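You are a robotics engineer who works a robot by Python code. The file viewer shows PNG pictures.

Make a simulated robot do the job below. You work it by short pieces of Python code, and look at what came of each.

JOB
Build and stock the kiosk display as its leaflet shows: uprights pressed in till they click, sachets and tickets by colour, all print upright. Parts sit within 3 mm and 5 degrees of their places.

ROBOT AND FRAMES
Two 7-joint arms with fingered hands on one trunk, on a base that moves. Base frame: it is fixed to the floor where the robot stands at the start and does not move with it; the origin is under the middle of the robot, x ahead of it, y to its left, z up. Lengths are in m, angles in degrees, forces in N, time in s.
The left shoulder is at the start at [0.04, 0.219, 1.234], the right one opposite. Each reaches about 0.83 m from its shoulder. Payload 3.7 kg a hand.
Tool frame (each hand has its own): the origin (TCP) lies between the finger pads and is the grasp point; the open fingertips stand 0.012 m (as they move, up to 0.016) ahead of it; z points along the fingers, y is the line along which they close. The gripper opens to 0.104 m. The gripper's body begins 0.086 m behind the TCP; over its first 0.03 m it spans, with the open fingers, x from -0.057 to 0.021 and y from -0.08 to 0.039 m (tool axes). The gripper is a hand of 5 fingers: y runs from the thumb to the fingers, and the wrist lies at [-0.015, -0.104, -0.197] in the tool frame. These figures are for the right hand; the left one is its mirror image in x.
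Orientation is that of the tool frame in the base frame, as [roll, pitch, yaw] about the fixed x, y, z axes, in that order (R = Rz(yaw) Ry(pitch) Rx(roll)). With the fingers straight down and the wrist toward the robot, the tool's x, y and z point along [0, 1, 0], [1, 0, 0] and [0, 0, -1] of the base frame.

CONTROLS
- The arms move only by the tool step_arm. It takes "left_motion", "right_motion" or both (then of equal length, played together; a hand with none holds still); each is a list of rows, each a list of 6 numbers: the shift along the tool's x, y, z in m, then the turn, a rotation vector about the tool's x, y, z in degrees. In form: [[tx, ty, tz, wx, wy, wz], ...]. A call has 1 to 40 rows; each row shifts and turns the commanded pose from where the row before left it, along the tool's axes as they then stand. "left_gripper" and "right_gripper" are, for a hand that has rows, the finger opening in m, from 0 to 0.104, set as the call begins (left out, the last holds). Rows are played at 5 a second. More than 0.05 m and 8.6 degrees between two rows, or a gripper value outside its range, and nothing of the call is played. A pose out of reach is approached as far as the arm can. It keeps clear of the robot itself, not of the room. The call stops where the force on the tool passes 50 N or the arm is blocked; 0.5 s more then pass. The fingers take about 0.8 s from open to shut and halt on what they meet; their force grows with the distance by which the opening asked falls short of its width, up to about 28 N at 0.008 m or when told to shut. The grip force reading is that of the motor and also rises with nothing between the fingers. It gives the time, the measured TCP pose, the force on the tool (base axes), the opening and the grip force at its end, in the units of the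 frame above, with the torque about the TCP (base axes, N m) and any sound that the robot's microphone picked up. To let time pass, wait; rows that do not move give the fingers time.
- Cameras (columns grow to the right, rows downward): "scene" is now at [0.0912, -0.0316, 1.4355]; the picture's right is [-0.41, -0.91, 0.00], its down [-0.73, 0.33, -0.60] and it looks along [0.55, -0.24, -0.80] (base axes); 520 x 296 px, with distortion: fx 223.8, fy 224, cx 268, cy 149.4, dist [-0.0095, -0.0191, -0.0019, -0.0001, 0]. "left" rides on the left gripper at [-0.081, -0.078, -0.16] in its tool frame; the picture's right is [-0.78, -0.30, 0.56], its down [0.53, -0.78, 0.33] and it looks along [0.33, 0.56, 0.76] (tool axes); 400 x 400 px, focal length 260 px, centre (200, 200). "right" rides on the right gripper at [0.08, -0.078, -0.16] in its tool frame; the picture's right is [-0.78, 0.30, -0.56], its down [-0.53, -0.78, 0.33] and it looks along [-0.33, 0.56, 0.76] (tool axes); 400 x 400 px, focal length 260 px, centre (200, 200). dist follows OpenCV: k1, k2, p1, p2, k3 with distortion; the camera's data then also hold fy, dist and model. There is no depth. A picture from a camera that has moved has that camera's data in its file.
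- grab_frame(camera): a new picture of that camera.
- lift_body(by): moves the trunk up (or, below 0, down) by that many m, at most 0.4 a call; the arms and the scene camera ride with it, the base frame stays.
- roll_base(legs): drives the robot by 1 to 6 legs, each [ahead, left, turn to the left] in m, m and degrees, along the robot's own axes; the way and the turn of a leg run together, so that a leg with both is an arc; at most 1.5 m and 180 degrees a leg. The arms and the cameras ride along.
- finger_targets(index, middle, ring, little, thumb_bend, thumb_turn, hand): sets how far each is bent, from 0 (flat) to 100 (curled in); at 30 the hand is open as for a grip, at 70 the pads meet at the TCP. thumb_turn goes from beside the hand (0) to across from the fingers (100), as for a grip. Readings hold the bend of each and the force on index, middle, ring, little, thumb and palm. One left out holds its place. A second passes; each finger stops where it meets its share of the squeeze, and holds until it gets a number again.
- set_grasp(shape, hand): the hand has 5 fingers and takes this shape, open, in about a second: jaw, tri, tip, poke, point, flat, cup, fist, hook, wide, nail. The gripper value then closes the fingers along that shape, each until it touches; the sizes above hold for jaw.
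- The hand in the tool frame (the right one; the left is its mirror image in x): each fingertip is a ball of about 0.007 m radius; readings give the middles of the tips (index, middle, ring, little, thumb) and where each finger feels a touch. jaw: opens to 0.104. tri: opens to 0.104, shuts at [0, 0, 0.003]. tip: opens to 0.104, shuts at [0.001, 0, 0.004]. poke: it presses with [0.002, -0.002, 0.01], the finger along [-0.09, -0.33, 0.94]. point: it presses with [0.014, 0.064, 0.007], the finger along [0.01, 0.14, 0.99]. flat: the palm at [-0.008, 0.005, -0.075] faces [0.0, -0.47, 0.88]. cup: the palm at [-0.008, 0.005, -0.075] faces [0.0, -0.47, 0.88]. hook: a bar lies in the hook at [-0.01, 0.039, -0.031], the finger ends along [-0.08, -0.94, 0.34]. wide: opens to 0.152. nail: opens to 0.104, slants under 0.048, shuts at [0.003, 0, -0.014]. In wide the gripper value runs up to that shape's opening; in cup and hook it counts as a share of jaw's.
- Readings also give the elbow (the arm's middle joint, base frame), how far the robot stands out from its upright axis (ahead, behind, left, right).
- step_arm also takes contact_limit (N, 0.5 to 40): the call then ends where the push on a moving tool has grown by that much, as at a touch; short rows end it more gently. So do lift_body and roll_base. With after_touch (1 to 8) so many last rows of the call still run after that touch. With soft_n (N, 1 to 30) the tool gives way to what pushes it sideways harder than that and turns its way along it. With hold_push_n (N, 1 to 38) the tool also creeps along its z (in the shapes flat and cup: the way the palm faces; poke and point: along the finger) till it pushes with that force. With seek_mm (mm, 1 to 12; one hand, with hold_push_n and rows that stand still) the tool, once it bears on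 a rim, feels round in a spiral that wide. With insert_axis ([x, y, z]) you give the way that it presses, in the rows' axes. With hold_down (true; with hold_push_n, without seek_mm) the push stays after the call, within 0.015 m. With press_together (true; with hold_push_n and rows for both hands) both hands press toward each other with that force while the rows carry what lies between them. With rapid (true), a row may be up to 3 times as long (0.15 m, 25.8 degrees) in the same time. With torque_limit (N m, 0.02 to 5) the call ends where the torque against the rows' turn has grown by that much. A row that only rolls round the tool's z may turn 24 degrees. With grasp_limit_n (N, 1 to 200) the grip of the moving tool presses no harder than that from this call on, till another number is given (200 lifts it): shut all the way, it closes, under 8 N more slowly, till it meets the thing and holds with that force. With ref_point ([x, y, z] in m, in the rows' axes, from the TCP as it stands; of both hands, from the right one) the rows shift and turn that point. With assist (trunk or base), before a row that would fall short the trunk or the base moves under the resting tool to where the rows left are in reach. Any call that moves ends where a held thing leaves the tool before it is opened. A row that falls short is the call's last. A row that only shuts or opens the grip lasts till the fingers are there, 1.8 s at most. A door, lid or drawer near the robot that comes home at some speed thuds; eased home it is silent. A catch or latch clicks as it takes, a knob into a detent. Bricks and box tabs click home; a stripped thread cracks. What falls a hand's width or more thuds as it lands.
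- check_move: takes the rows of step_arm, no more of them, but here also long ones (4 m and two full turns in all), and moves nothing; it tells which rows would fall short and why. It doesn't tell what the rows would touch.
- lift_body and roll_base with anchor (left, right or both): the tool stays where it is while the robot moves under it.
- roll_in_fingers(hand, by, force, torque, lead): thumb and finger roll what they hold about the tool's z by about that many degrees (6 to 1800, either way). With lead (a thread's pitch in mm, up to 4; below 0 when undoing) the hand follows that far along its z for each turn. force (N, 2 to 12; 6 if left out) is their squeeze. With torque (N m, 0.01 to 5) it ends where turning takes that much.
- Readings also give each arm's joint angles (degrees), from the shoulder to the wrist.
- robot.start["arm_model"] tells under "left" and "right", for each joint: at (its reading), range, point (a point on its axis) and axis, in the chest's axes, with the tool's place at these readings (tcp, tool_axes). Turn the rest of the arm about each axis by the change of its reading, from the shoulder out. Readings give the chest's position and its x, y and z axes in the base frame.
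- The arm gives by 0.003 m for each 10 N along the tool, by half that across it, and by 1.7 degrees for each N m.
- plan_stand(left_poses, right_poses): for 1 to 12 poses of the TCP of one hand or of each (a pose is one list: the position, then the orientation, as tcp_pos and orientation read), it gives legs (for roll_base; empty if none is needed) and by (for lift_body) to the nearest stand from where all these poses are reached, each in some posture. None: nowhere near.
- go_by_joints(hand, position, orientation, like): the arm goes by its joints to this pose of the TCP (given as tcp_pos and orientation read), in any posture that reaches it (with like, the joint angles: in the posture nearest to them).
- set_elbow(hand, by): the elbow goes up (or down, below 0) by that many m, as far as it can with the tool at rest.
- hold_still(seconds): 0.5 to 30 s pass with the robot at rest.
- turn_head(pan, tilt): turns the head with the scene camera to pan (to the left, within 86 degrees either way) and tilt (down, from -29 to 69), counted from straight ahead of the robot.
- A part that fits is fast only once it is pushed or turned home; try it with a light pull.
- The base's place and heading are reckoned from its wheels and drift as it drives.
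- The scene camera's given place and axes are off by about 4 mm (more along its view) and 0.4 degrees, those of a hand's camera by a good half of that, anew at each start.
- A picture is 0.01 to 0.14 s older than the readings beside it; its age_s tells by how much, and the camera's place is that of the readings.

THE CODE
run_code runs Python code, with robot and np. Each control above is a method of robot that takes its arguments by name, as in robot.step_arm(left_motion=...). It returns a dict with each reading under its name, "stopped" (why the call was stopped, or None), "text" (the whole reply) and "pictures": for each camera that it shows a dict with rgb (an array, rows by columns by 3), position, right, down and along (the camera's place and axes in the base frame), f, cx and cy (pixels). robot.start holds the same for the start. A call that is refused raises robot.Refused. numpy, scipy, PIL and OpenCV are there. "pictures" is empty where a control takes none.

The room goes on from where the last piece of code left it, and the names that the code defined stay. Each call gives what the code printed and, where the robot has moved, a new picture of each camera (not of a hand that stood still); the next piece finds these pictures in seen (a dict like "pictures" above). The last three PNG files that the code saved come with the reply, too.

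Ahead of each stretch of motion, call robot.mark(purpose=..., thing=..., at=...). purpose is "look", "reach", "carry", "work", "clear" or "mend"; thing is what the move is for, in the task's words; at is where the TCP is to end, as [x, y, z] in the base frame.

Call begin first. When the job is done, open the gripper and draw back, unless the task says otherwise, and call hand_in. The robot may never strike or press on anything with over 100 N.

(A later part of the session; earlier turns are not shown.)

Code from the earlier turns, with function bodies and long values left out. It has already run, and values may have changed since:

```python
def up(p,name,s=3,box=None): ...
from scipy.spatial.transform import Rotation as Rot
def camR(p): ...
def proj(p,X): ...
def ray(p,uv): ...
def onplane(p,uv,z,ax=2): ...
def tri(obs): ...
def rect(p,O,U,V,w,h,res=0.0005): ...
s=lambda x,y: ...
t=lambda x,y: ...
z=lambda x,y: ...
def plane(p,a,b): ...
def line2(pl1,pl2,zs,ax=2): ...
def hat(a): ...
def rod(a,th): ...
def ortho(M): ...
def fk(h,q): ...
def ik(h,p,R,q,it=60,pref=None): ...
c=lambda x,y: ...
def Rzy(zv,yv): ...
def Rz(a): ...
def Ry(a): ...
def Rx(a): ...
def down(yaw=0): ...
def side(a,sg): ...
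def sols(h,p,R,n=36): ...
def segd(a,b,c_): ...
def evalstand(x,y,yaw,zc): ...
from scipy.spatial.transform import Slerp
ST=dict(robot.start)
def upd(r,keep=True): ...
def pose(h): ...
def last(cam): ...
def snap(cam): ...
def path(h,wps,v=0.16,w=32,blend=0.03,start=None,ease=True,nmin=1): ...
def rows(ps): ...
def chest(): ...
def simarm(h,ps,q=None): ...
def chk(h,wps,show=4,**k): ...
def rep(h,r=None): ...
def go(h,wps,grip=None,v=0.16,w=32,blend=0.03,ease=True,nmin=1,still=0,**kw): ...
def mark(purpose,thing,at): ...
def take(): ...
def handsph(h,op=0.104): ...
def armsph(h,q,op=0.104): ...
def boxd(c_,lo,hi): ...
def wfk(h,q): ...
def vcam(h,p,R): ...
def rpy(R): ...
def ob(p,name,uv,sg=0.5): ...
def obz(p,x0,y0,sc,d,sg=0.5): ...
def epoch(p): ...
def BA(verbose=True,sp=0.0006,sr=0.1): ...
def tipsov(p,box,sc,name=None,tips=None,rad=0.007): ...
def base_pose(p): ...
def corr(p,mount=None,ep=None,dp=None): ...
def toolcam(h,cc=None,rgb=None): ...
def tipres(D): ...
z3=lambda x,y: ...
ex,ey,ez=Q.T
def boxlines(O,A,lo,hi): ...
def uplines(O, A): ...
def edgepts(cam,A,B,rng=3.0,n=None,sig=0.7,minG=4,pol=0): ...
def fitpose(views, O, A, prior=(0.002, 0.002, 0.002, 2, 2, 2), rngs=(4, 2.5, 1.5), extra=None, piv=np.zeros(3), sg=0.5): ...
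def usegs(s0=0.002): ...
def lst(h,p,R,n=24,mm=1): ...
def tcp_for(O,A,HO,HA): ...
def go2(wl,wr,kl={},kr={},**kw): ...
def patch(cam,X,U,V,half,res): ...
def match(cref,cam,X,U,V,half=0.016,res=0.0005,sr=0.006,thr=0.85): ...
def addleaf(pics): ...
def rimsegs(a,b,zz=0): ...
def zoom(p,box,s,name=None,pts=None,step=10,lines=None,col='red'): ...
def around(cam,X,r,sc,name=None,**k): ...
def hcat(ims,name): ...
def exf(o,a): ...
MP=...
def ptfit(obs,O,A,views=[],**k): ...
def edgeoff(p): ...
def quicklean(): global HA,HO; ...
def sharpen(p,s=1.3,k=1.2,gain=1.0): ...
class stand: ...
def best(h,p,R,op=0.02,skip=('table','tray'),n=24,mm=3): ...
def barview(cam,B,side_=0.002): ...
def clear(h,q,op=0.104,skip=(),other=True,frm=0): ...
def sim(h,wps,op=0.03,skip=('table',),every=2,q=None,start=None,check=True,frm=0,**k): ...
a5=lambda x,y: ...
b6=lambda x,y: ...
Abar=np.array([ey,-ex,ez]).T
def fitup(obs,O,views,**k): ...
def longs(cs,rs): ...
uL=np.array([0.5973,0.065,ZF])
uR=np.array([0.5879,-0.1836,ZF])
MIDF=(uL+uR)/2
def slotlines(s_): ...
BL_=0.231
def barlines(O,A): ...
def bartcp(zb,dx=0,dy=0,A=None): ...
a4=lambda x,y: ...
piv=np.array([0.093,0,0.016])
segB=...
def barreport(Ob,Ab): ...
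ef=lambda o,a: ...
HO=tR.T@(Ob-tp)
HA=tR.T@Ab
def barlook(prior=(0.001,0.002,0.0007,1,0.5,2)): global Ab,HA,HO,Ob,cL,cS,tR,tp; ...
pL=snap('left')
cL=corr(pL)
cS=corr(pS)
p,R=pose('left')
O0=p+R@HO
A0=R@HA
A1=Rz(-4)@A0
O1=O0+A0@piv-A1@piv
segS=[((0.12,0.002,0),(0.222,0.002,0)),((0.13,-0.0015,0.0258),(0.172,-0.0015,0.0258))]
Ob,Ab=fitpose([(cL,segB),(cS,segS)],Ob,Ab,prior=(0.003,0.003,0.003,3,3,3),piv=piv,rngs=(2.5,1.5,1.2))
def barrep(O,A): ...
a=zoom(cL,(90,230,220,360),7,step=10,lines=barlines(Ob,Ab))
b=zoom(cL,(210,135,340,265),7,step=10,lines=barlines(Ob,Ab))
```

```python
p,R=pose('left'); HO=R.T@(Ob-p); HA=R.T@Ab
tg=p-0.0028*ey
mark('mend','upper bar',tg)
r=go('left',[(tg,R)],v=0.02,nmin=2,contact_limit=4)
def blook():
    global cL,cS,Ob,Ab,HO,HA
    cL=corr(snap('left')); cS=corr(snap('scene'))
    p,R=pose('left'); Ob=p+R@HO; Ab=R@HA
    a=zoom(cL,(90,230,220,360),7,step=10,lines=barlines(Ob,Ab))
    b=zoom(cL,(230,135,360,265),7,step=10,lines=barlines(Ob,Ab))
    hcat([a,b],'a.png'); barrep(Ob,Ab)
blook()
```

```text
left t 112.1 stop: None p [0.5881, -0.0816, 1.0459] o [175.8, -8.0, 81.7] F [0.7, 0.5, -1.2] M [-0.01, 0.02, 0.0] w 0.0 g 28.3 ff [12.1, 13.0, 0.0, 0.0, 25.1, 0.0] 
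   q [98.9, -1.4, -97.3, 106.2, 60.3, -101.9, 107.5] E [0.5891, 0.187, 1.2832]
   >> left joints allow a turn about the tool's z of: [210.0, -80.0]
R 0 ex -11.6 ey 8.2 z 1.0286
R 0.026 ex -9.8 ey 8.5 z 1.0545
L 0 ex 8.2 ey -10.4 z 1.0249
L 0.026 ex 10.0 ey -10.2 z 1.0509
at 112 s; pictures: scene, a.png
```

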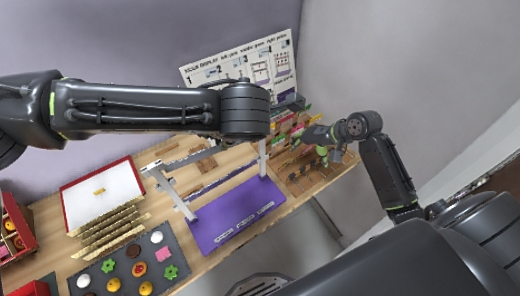

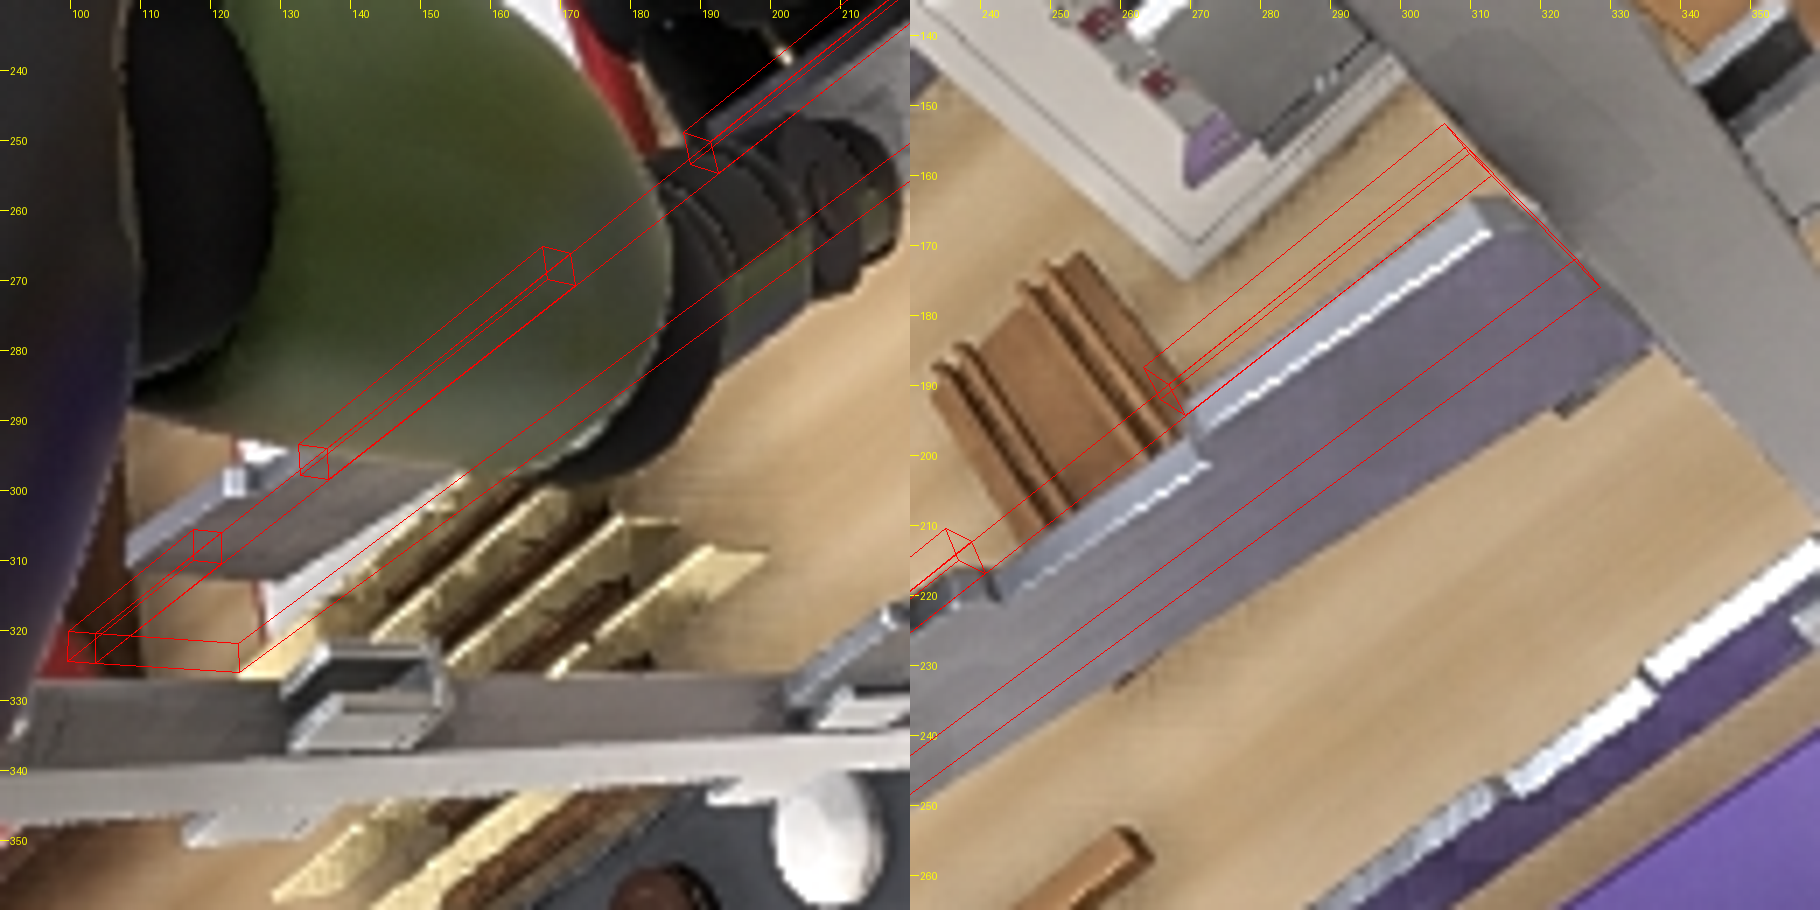

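```python
for k,v in ST.items():
    if k.startswith('left') : print(k,v)
print(r['text'])
A1=Rz(-3.7)@Ab; O1=Ob+Ab@piv-A1@piv
Ob,Ab=ptfit([(cL,{'B0b':(335.8,185),'B7b':(130,312.8),'B7t':(108,306.5),'B6t':(122,296.8)})],O1,A1)
Ob,Ab=fitpose([(cL,segB),(cS,segS)],Ob,Ab,prior=(0.003,0.003,0.003,3,3,3),piv=piv,rngs=(2.5,1.5,1.2))
barrep(Ob,Ab)
a=zoom(cL,(90,230,220,360),7,step=10,lines=barlines(Ob,Ab))
b=zoom(cL,(230,135,360,265),7,step=10,lines=barlines(Ob,Ab))
hcat([a,b],'a.png')
hcat([zoom(pL,(140,170,250,290),7),zoom(cL,(140,170,250,290),7)],'b.png')
p,R=pose('left'); print(R.T@(Ob-p),R.T@Ab)
```

```text
left_tcp_pos [0.5881, -0.0816, 1.0459]
left_orientation [175.8, -8.0, 81.7]
left_contact_force [0.7, 0.5, -1.2]
left_ft_torque [-0.01, 0.02, 0.0]
left_width 0.0
left_grip_force 28.3
left_shape tri
left_bend [70.0, 70.0, 100.0, 100.0, 70.0, 100.0]
left_finger forces [12.1, 13.0, 0.0, 0.0, 25.1, 0.0]
left_fingertips [[-0.0093, 0.0064, 0.0039], [0.0081, 0.0078, 0.0045], [0.026, -0.0041, -0.0659], [0.0366, -0.006, -0.0712], [0.0012, -0.007, 0.0015]]
left_joint angles [98.9, -1.4, -97.3, 106.2, 60.3, -101.9, 107.5]
left_elbow [0.5891, 0.187, 1.2832]
left joints allow a turn about the tool's z of [210.0, -80.0]
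left_touch [[-0.0097, 0.001, 0.0031], [0.0081, 0.0035, 0.0031], None, None, [0.0001, -0.0021, 0.0027]]
left_mean force [0.25, -0.4, 0.69]
time_s: 112.1
left_tcp_pos: [0.5881, -0.0816, 1.0459]
left_orientation: [175.8, -8.0, 81.7]
left_contact_force: [0.7, 0.5, -1.2]
left_ft_torque: [-0.01, 0.02, 0.0]
left_width: 0.0
left_grip_force: 28.3
left_shape: tri
left_bend: [70.0, 70.0, 100.0, 100.0, 70.0, 100.0]
left_finger forces: [12.1, 13.0, 0.0, 0.0, 25.1, 0.0]
left_fingertips: [[-0.0093, 0.0064, 0.0039], [0.0081, 0.0078, 0.0045], [0.026, -0.0041, -0.0659], [0.0366, -0.006, -0.0712], [0.0012, -0.007, 0.0015]]
left_touch: [[-0.0097, 0.001, 0.0031], [0.0081, 0.0035, 0.0031], -, -, [0.0001, -0.0021, 0.0027]]
left_joint angles: [98.9, -1.4, -97.3, 106.2, 60.3, -101.9, 107.5]
left_elbow: [0.5891, 0.187, 1.2832]
right_tcp_pos: [0.5296, -0.3235, 0.8521]
right_orientation: [179.9, -0.2, 107.9]
right_contact_force: [-0.4, -0.4, -0.6]
right_ft_torque: [-0.01, -0.01, 0.0]
right_width: 0.104
right_grip_force: 0.2
right_shape: jaw
right_bend: [30.0, 30.0, 30.0, 30.0, 30.0, 97.0]
right_finger forces: [0.0, 0.0, 0.0, 0.0, 0.0, 0.0]
right_fingertips: [[0.0065, 0.0583, 0.003], [-0.0107, 0.0585, 0.0037], [-0.0283, 0.0584, 0.0002], [-0.0423, 0.0571, -0.0189], [-0.0002, -0.0586, 0.0025]]
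right_joint angles: [-2.4, 26.5, 14.1, 111.0, 48.5, -81.0, -31.2]
right_elbow: [0.1698, -0.284, 0.9546]
left joints allow a turn about the tool's z of: [210.0, -80.0]
trunk travel left (down, up): [-0.474, -0.003]
robot x, y, heading: [0.2047, 0.0862, -12.9]
stands out: [0.489, 0.286, 0.272, 0.439]
chest position: [0.206, 0.0792, 1.2371]
chest axes: [[0.9742, -0.2258, -0.0019], [0.2259, 0.9742, 0.0018], [0.0015, -0.0022, 1.0]]
head pan, tilt: [-24.0, 53.1]
fit mm [-0.3  2.4  2.4] deg [ 0.65  3.89 -2.83] sd [0.3 1.3 2.2] [1.49 0.95 0.55] rms 0.83 n 14
[-0.   0.   0.4 -0.  -0.8  0.4  0.1 -0.6]
fit mm [ 0.1 -1.6 -2.8] deg [-0.94 -1.34  0.95] sd [0.4 1.2 1.7] [0.85 0.64 0.45] rms 0.24 n 70
R 0 ex -21.2 ey 8.6 z 1.0326
R 0.026 ex -19.4 ey 9.9 z 1.0585
L 0 ex 20.0 ey -13.3 z 1.0181
L 0.026 ex 21.9 ey -12.0 z 1.0440
[-0.0956 -0.0075 -0.0005] [[ 0.977   0.0842  0.1959]
 [ 0.0576 -0.9888  0.1376]
 [ 0.2053 -0.1232 -0.9709]]
at 112 s; pictures: a.png, b.png
```

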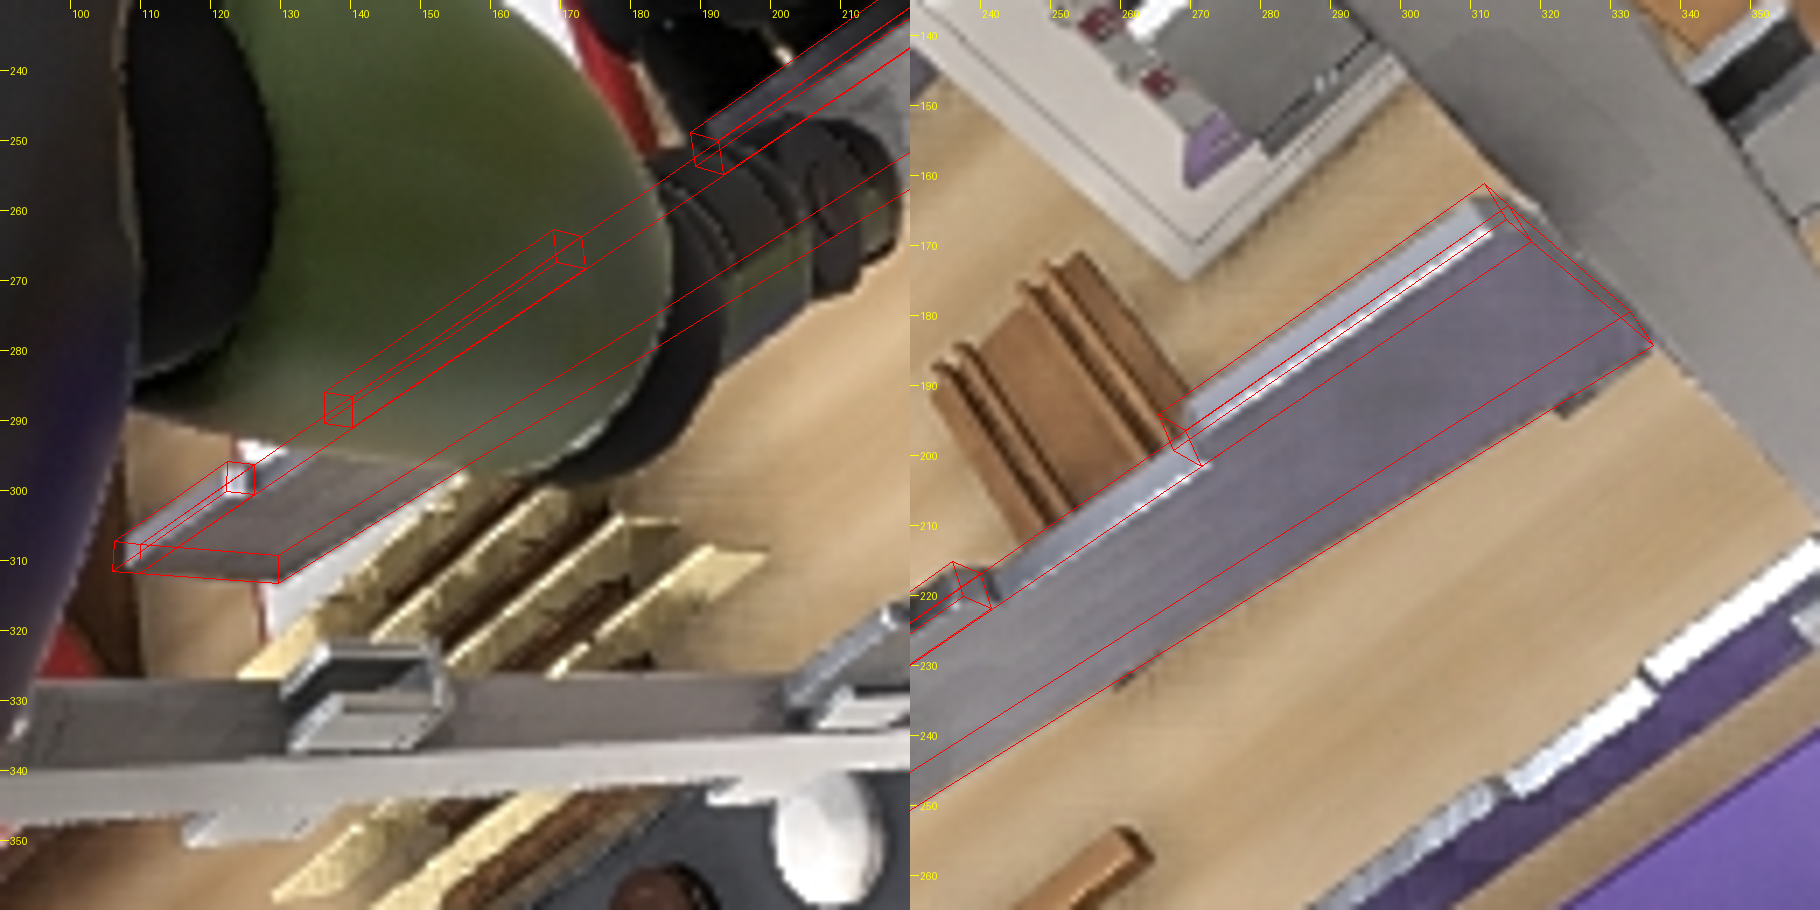

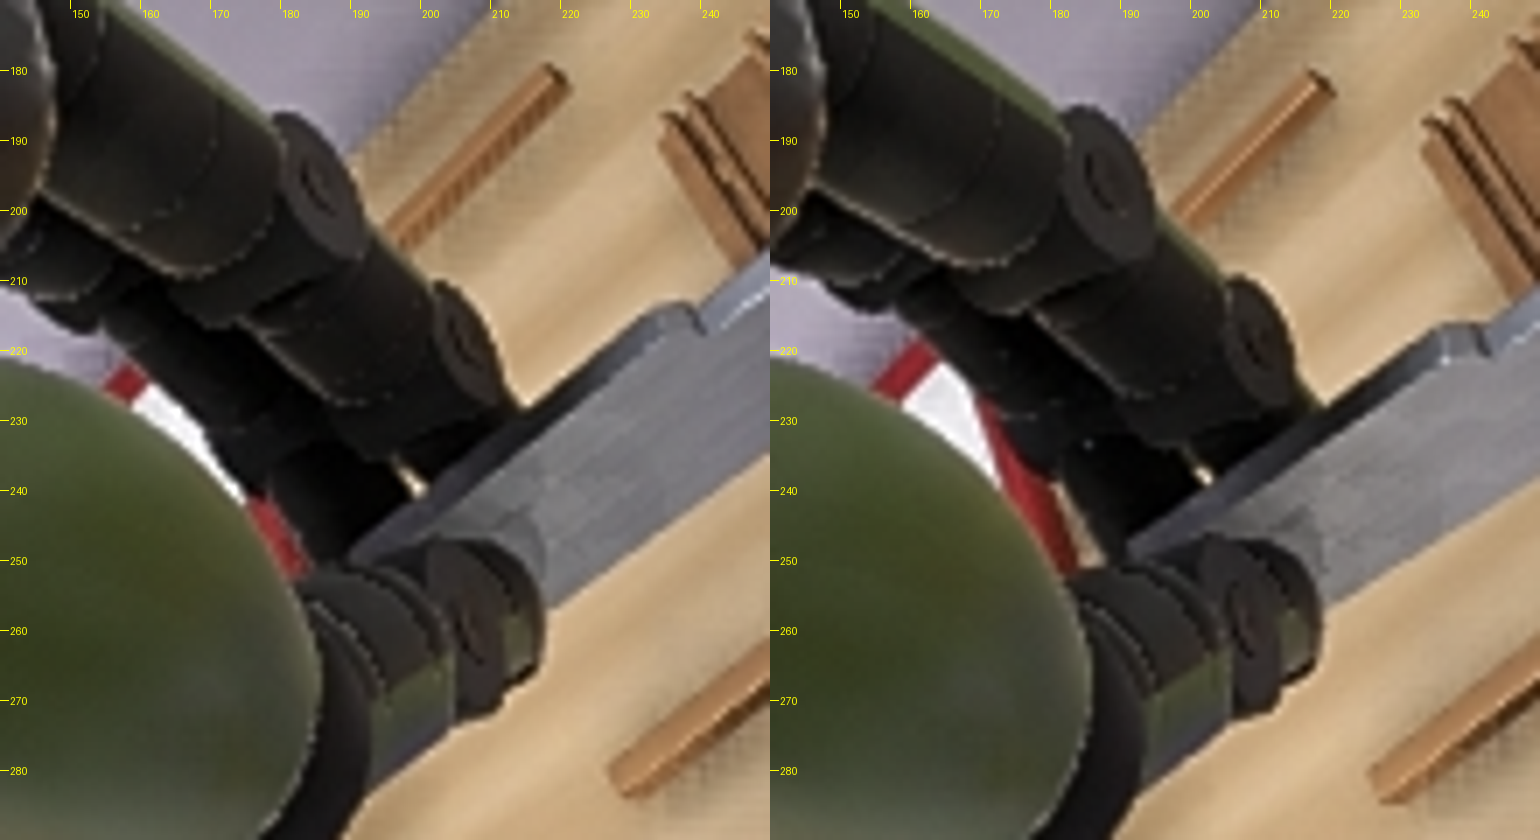

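```python
p,R=pose('left'); HO=R.T@(Ob-p); HA=R.T@Ab
r=upd(robot.hold_still(seconds=1.0)); rep('left'); print(ST['left_fingertips'],ST['left_touch'])
blook()
```

```text
left t 113.1 stop: None p [0.5881, -0.0816, 1.0458] o [175.8, -8.0, 81.7] F [0.2, 0.1, -0.9] M [-0.04, -0.01, 0.01] w 0.0 g 27.9 ff [13.5, 12.2, 0.1, 0.1, 25.9, 0.1] 
   q [98.9, -1.5, -97.3, 106.2, 60.3, -101.9, 107.5] E [0.5891, 0.187, 1.2832]
[[-0.0093, 0.0064, 0.0039], [0.0099, 0.0077, 0.0034], [0.026, -0.0041, -0.0659], [0.0366, -0.006, -0.0712], [0.0012, -0.007, 0.0015]] [[-0.0084, 0.0016, 0.0037], [0.0098, 0.0031, 0.0027], None, None, [0.0005, -0.0018, 0.0031]]
R 0 ex -21.2 ey 8.6 z 1.0325
R 0.026 ex -19.4 ey 9.9 z 1.0584
L 0 ex 20.0 ey -13.3 z 1.0180
L 0.026 ex 21.9 ey -12.0 z 1.0439
at 113 s; pictures: scene, a.png
```

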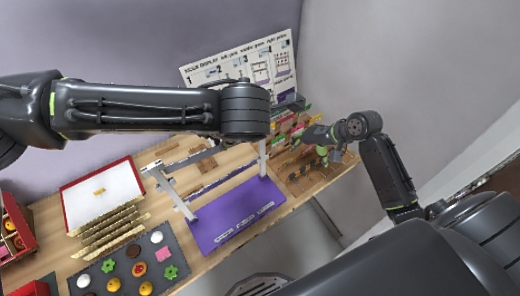

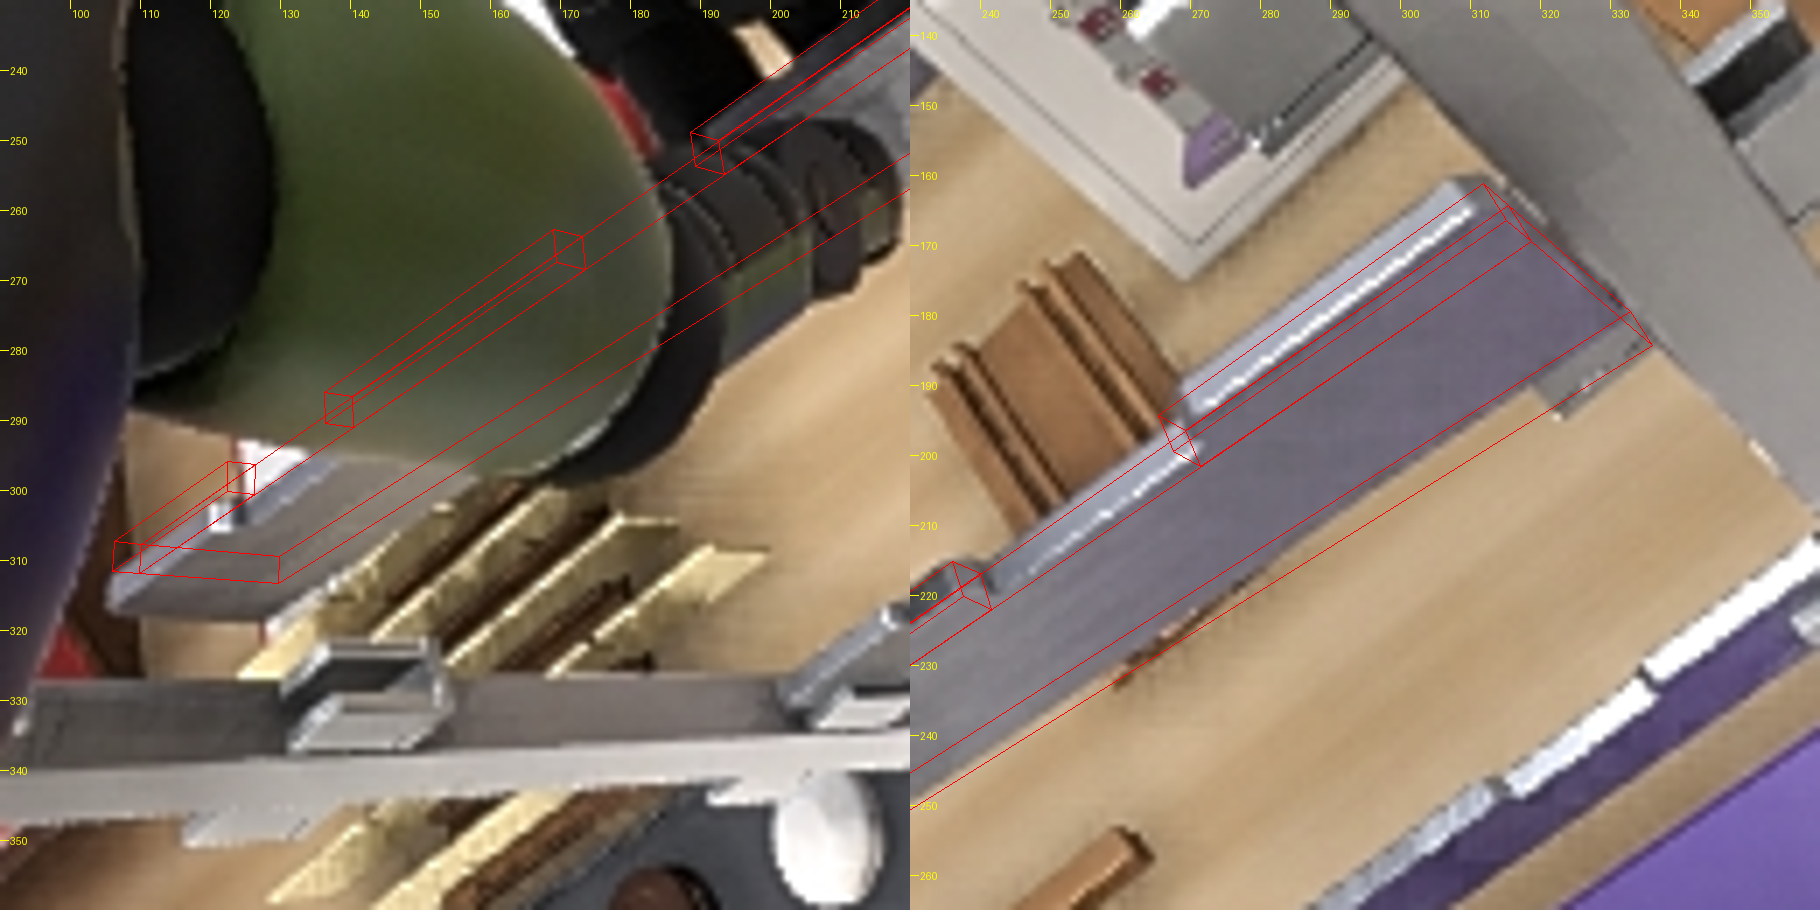

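```python
ims=[]
for i in range(3):
    r=upd(robot.hold_still(seconds=0.7)); print(ST['time_s'],ST['left_fingertips'][:2],ST['left_fingertips'][4],ST['left_finger forces'])
    c=corr(snap('left')); ims.append(zoom(c,(95,285,165,345),8,step=10,lines=barlines(Ob,Ab)))
hcat(ims,'a.png')
```

```text
113.8 [[-0.0093, 0.0064, 0.0039], [0.0099, 0.0077, 0.0034]] [0.0012, -0.007, 0.0015] [13.6, 12.4, 0.0, 0.0, 25.8, 0.1]
114.5 [[-0.0093, 0.0064, 0.0039], [0.0099, 0.0077, 0.0034]] [0.0012, -0.007, 0.0015] [13.6, 12.3, 0.0, 0.0, 25.9, 0.1]
115.2 [[-0.0093, 0.0064, 0.0039], [0.0099, 0.0077, 0.0034]] [0.0012, -0.007, 0.0015] [13.2, 12.2, 0.0, 0.0, 25.5, 0.1]
at 115 s; pictures: scene, a.png
```

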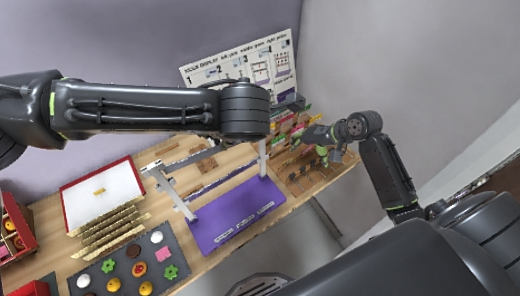

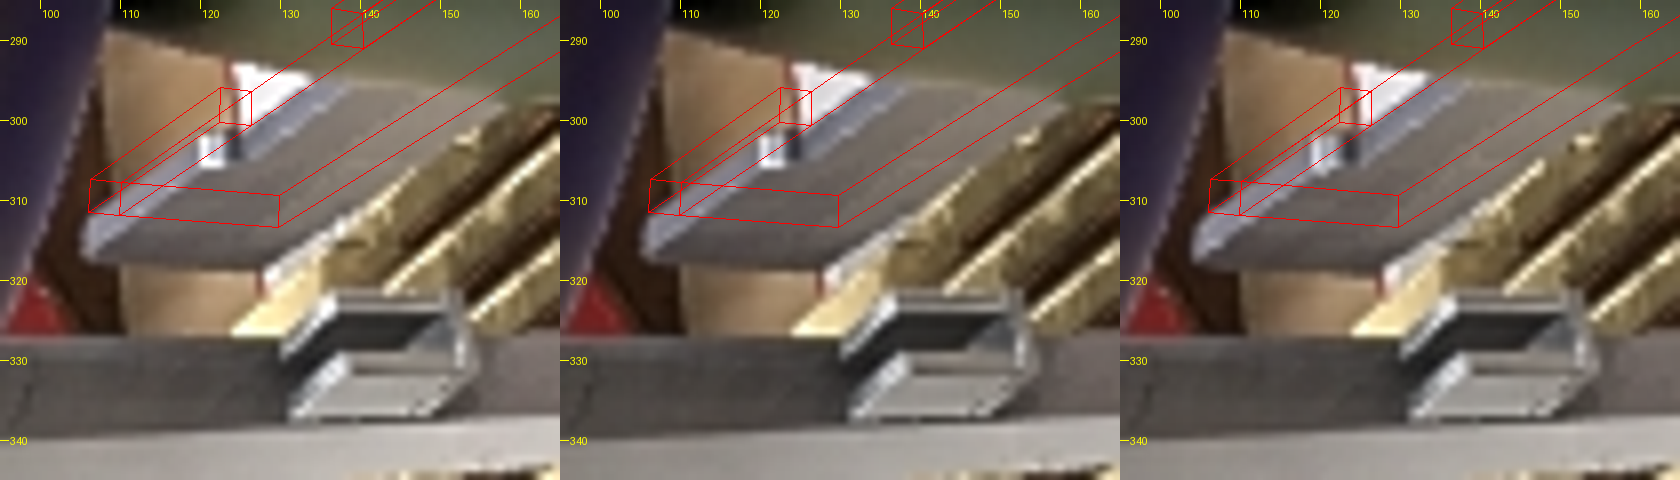

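```python
def gripc(h,sd=0.0006):
    p,R=pose(h); T=np.array(ST[h+'_fingertips']); c=((T[0]+T[1])/2+T[4])/2; c[1]-=0.0003
    X=p+R@c
    return lambda o,a: np.array([((X-o)@a[:,1])/sd])
segB2=[((0.003,0.002,0),(0.075,0.002,0)),((0.185,0.002,0),(0.228,0.002,0)),((0.005,-0.002,0.026),(0.028,-0.002,0.026)),((0.035,-0.002,0.022),(0.052,-0.002,0.022)),((0.06,-0.002,0.026),(0.08,-0.002,0.026)),((0.231,0.002,0.002),(0.231,0.002,0.02)),((0.185,-0.002,0.022),(0.196,-0.002,0.022)),((0.204,-0.002,0.026),(0.226,-0.002,0.026))]
def bfit(pts,O,A):
    g=gripc('left')
    ef=lambda o,a: np.concatenate([(proj(cL,o+a@np.array(MP[n]))-uv)/0.5 for n,uv in pts.items()]+[g(o,a)])
    O,A=fitpose([],O,A,extra=ef,piv=piv,prior=(0.003,0.005,0.002,2,3,8),rngs=(1,))
    O,A=fitpose([(cL,segB),(cS,segS)],O,A,prior=(0.003,0.003,0.003,3,3,3),piv=piv,rngs=(2,1.5,1.2),extra=ef)
    print((ef(O,A)).round(1)); barrep(O,A); return O,A
cL=corr(snap('left')); cS=corr(snap('scene'))
a=zoom(cL,(90,290,170,360),11,step=5); b=zoom(cL,(260,140,340,210),11,step=5); hcat([a,b],'b.png')
Ob,Ab=bfit({'B7b':(127.8,319)},Ob,Ab)
a=zoom(cL,(90,230,220,360),7,step=10,lines=barlines(Ob,Ab))
b=zoom(cL,(230,135,360,265),7,step=10,lines=barlines(Ob,Ab))
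hcat([a,b],'a.png')
p,R=pose('left'); print(R.T@(Ob-p),R.T@Ab, R.T@(Ob+Ab@piv-p))
```

```text
fit mm [0.2 0.5 0.1] deg [ 0.02 -0.82  2.08] sd [2.9 0.6 2. ] [2.   1.01 0.59] rms 0.14 n 9
fit mm [-1.  -0.1  0.4] deg [-0.87 -0.37  0.4 ] sd [0.3 0.6 0.8] [0.6  0.34 0.24] rms 0.40 n 55
[-1.3  0.5  0.1]
R 0 ex -17.6 ey 7.5 z 1.0309
R 0.026 ex -16.2 ey 8.4 z 1.0569
L 0 ex 14.1 ey -12.6 z 1.0218
L 0.026 ex 15.5 ey -11.8 z 1.0478
[-0.0965 -0.0039  0.0012] [[ 0.9836  0.0392  0.1761]
 [ 0.0176 -0.9923  0.1223]
 [ 0.1796 -0.1172 -0.9767]] [-0.0022 -0.0003  0.0023]
at 115 s; pictures: b.png, a.png
```

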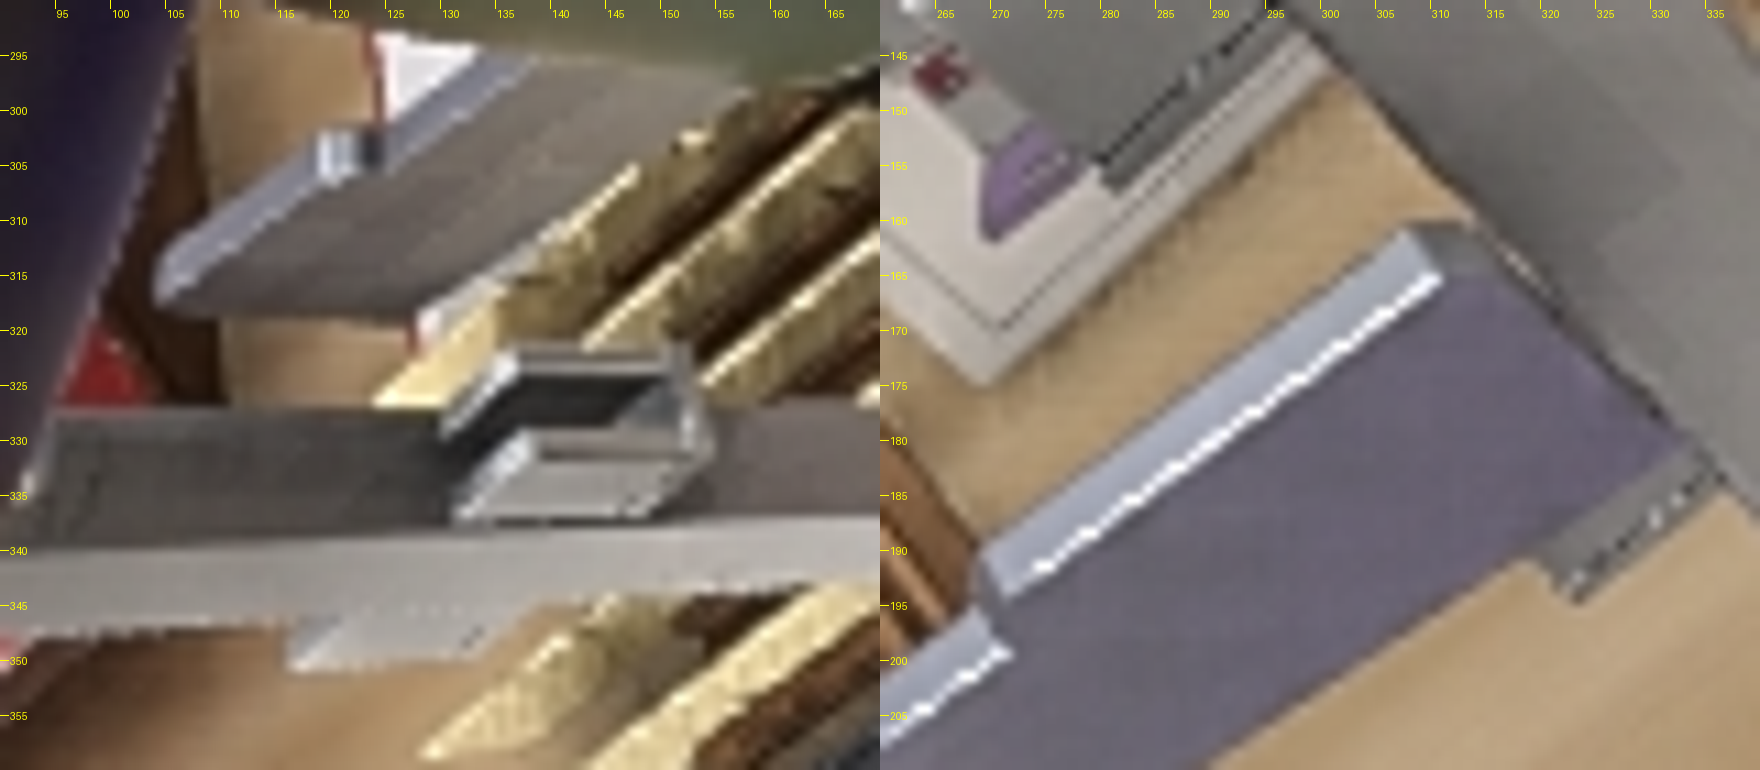

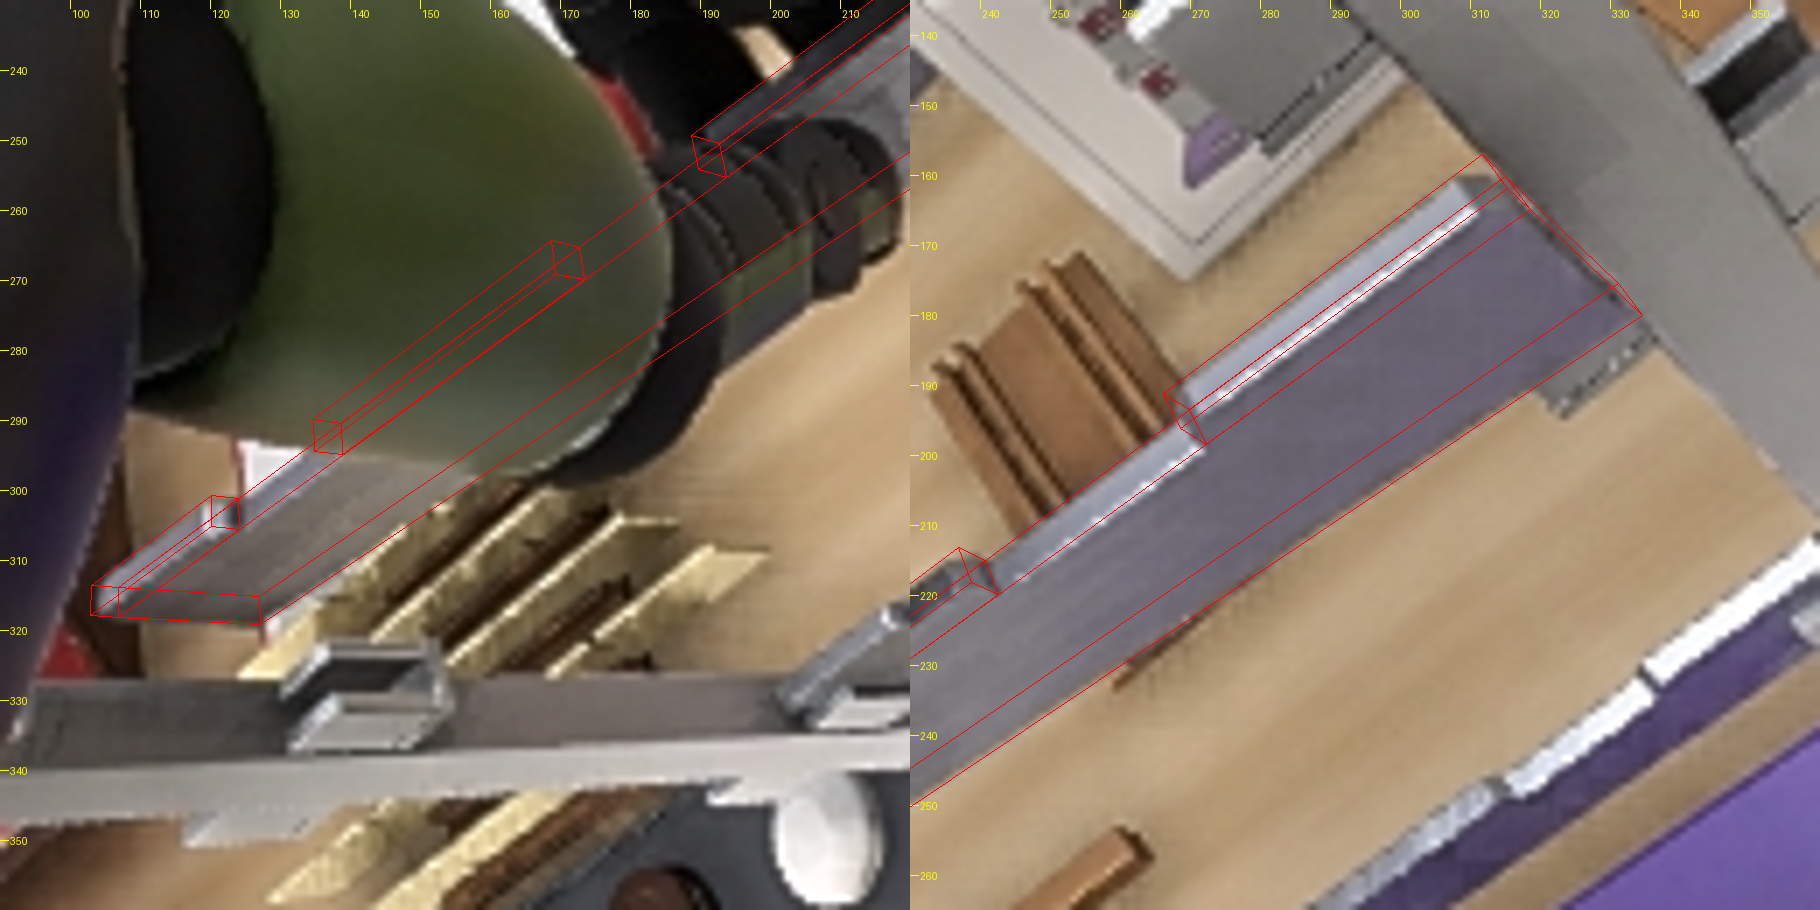

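```python
p,R=pose('left'); HO=R.T@(Ob-p); HA=R.T@Ab
def bartarget(zb,dx=0,dy=0,roll=0):
    A=Abar@Rx(roll)
    O=np.r_[MIDF[:2],zb]+dx*ex+dy*ey-Abar[:,0]*BL_/2
    return tcp_for(O,A,HO,HA)
tg,Rt=bartarget(1.0245,0,-0.0005)
print(tg,rpy(Rt),tg-p)
mid=(p+(tg-p)*0.9, Slerp([0,1],Rot.from_matrix([R,Rt]))(0.45).as_matrix())
mark('carry','upper bar',tg)
r=go('left',[mid,(tg,Rt)],v=0.02,w=8,blend=0.002,contact_limit=4)
blook()
print(ST['left_fingertips'])
```

```text
[ 0.5917 -0.0805  1.0431] [172.86088708052353, -10.14549204510055, 90.0817863711231] [ 0.0036  0.0011 -0.0027]
left t 117.1 stop: None p [0.5921, -0.0812, 1.0434] o [172.8, -10.2, 89.9] F [0.0, -0.8, -0.4] M [0.0, -0.02, 0.0] w 0.0 g 27.5 ff [13.5, 12.1, 0.0, 0.0, 25.3, 0.0] 
   q [96.3, -5.3, -96.8, 101.7, 59.0, -109.9, 111.3] E [0.5869, 0.1686, 1.2698]
   >> left joints allow a turn about the tool's z of: [210.0, -60.0]
R 0 ex 0.0 ey 7.8 z 1.0247
R 0.026 ex 0.0 ey 7.7 z 1.0507
L 0 ex 1.0 ey -10.0 z 1.0249
L 0.026 ex 0.9 ey -10.1 z 1.0509
[[-0.0074, 0.0059, 0.0041], [0.0099, 0.0077, 0.0034], [0.026, -0.0041, -0.0659], [0.0366, -0.006, -0.0712], [0.0012, -0.007, 0.0015]]
at 117 s; pictures: scene, left, a.png
```

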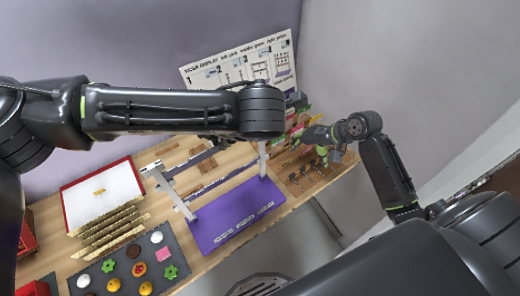

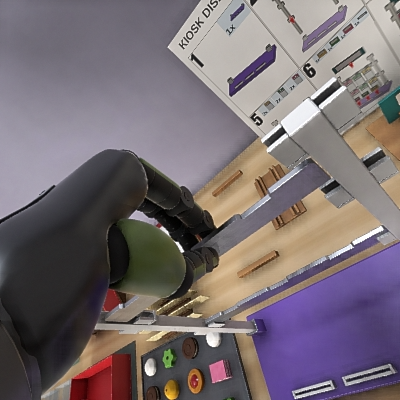

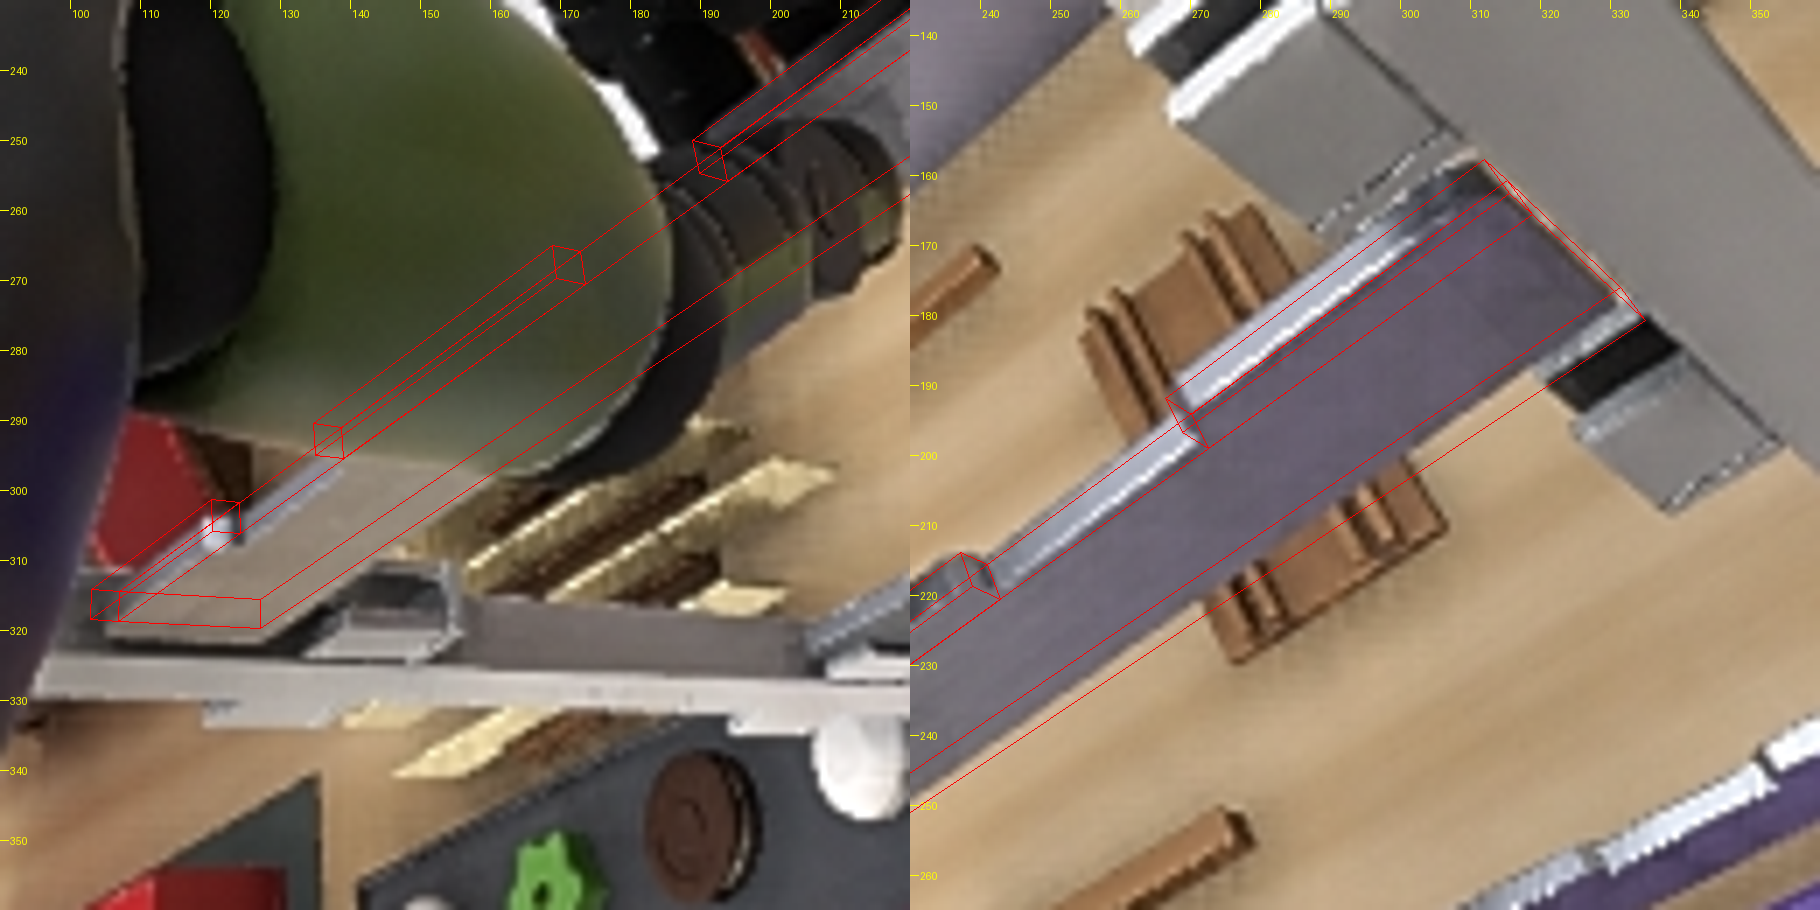

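```python
Ob,Ab=bfit({'B7b':(128,321.8),'B0b':(331,177.8)},Ob,Ab)
a=zoom(cL,(90,290,170,360),11,step=5,lines=barlines(Ob,Ab)+slotlines(0.2365)); b=zoom(cL,(285,145,365,215),11,step=5,lines=barlines(Ob,Ab)+slotlines(0.2365)); hcat([a,b],'b.png')
a=zoom(cL,(90,290,170,360),11,step=5); b=zoom(cL,(285,145,365,215),11,step=5); hcat([a,b],'a.png')
zoom(cS,(140,135,230,200),12,'c.png',step=5)
p,R=pose('left'); print(R.T@(Ob-p),R.T@Ab, R.T@(Ob+Ab@piv-p), cL['position'])
```

```text
fit mm [0.8 0.  1.2] deg [-0.48  0.96  0.82] sd [0.3 0.6 1.2] [1.99 0.51 0.35] rms 0.25 n 11
fit mm [-0.3 -0.1 -0.6] deg [-0.28 -0.51  0.11] sd [0.2 0.6 0.9] [0.58 0.35 0.23] rms 0.38 n 74
[-0.8  0.1  1.9  0.6  0.5]
R 0 ex 1.9 ey 8.1 z 1.0260
R 0.026 ex 1.5 ey 8.3 z 1.0520
L 0 ex -0.9 ey -9.7 z 1.0244
L 0.026 ex -1.3 ey -9.5 z 1.0504
[-0.0959 -0.0019  0.0002] [[ 0.9827  0.0207  0.1842]
 [ 0.0005 -0.994   0.1092]
 [ 0.1854 -0.1072 -0.9768]] [-0.0016 -0.0001  0.0018] [ 0.4952 -0.1849  1.174 ]
at 117 s; pictures: b.png, a.png, c.png
```

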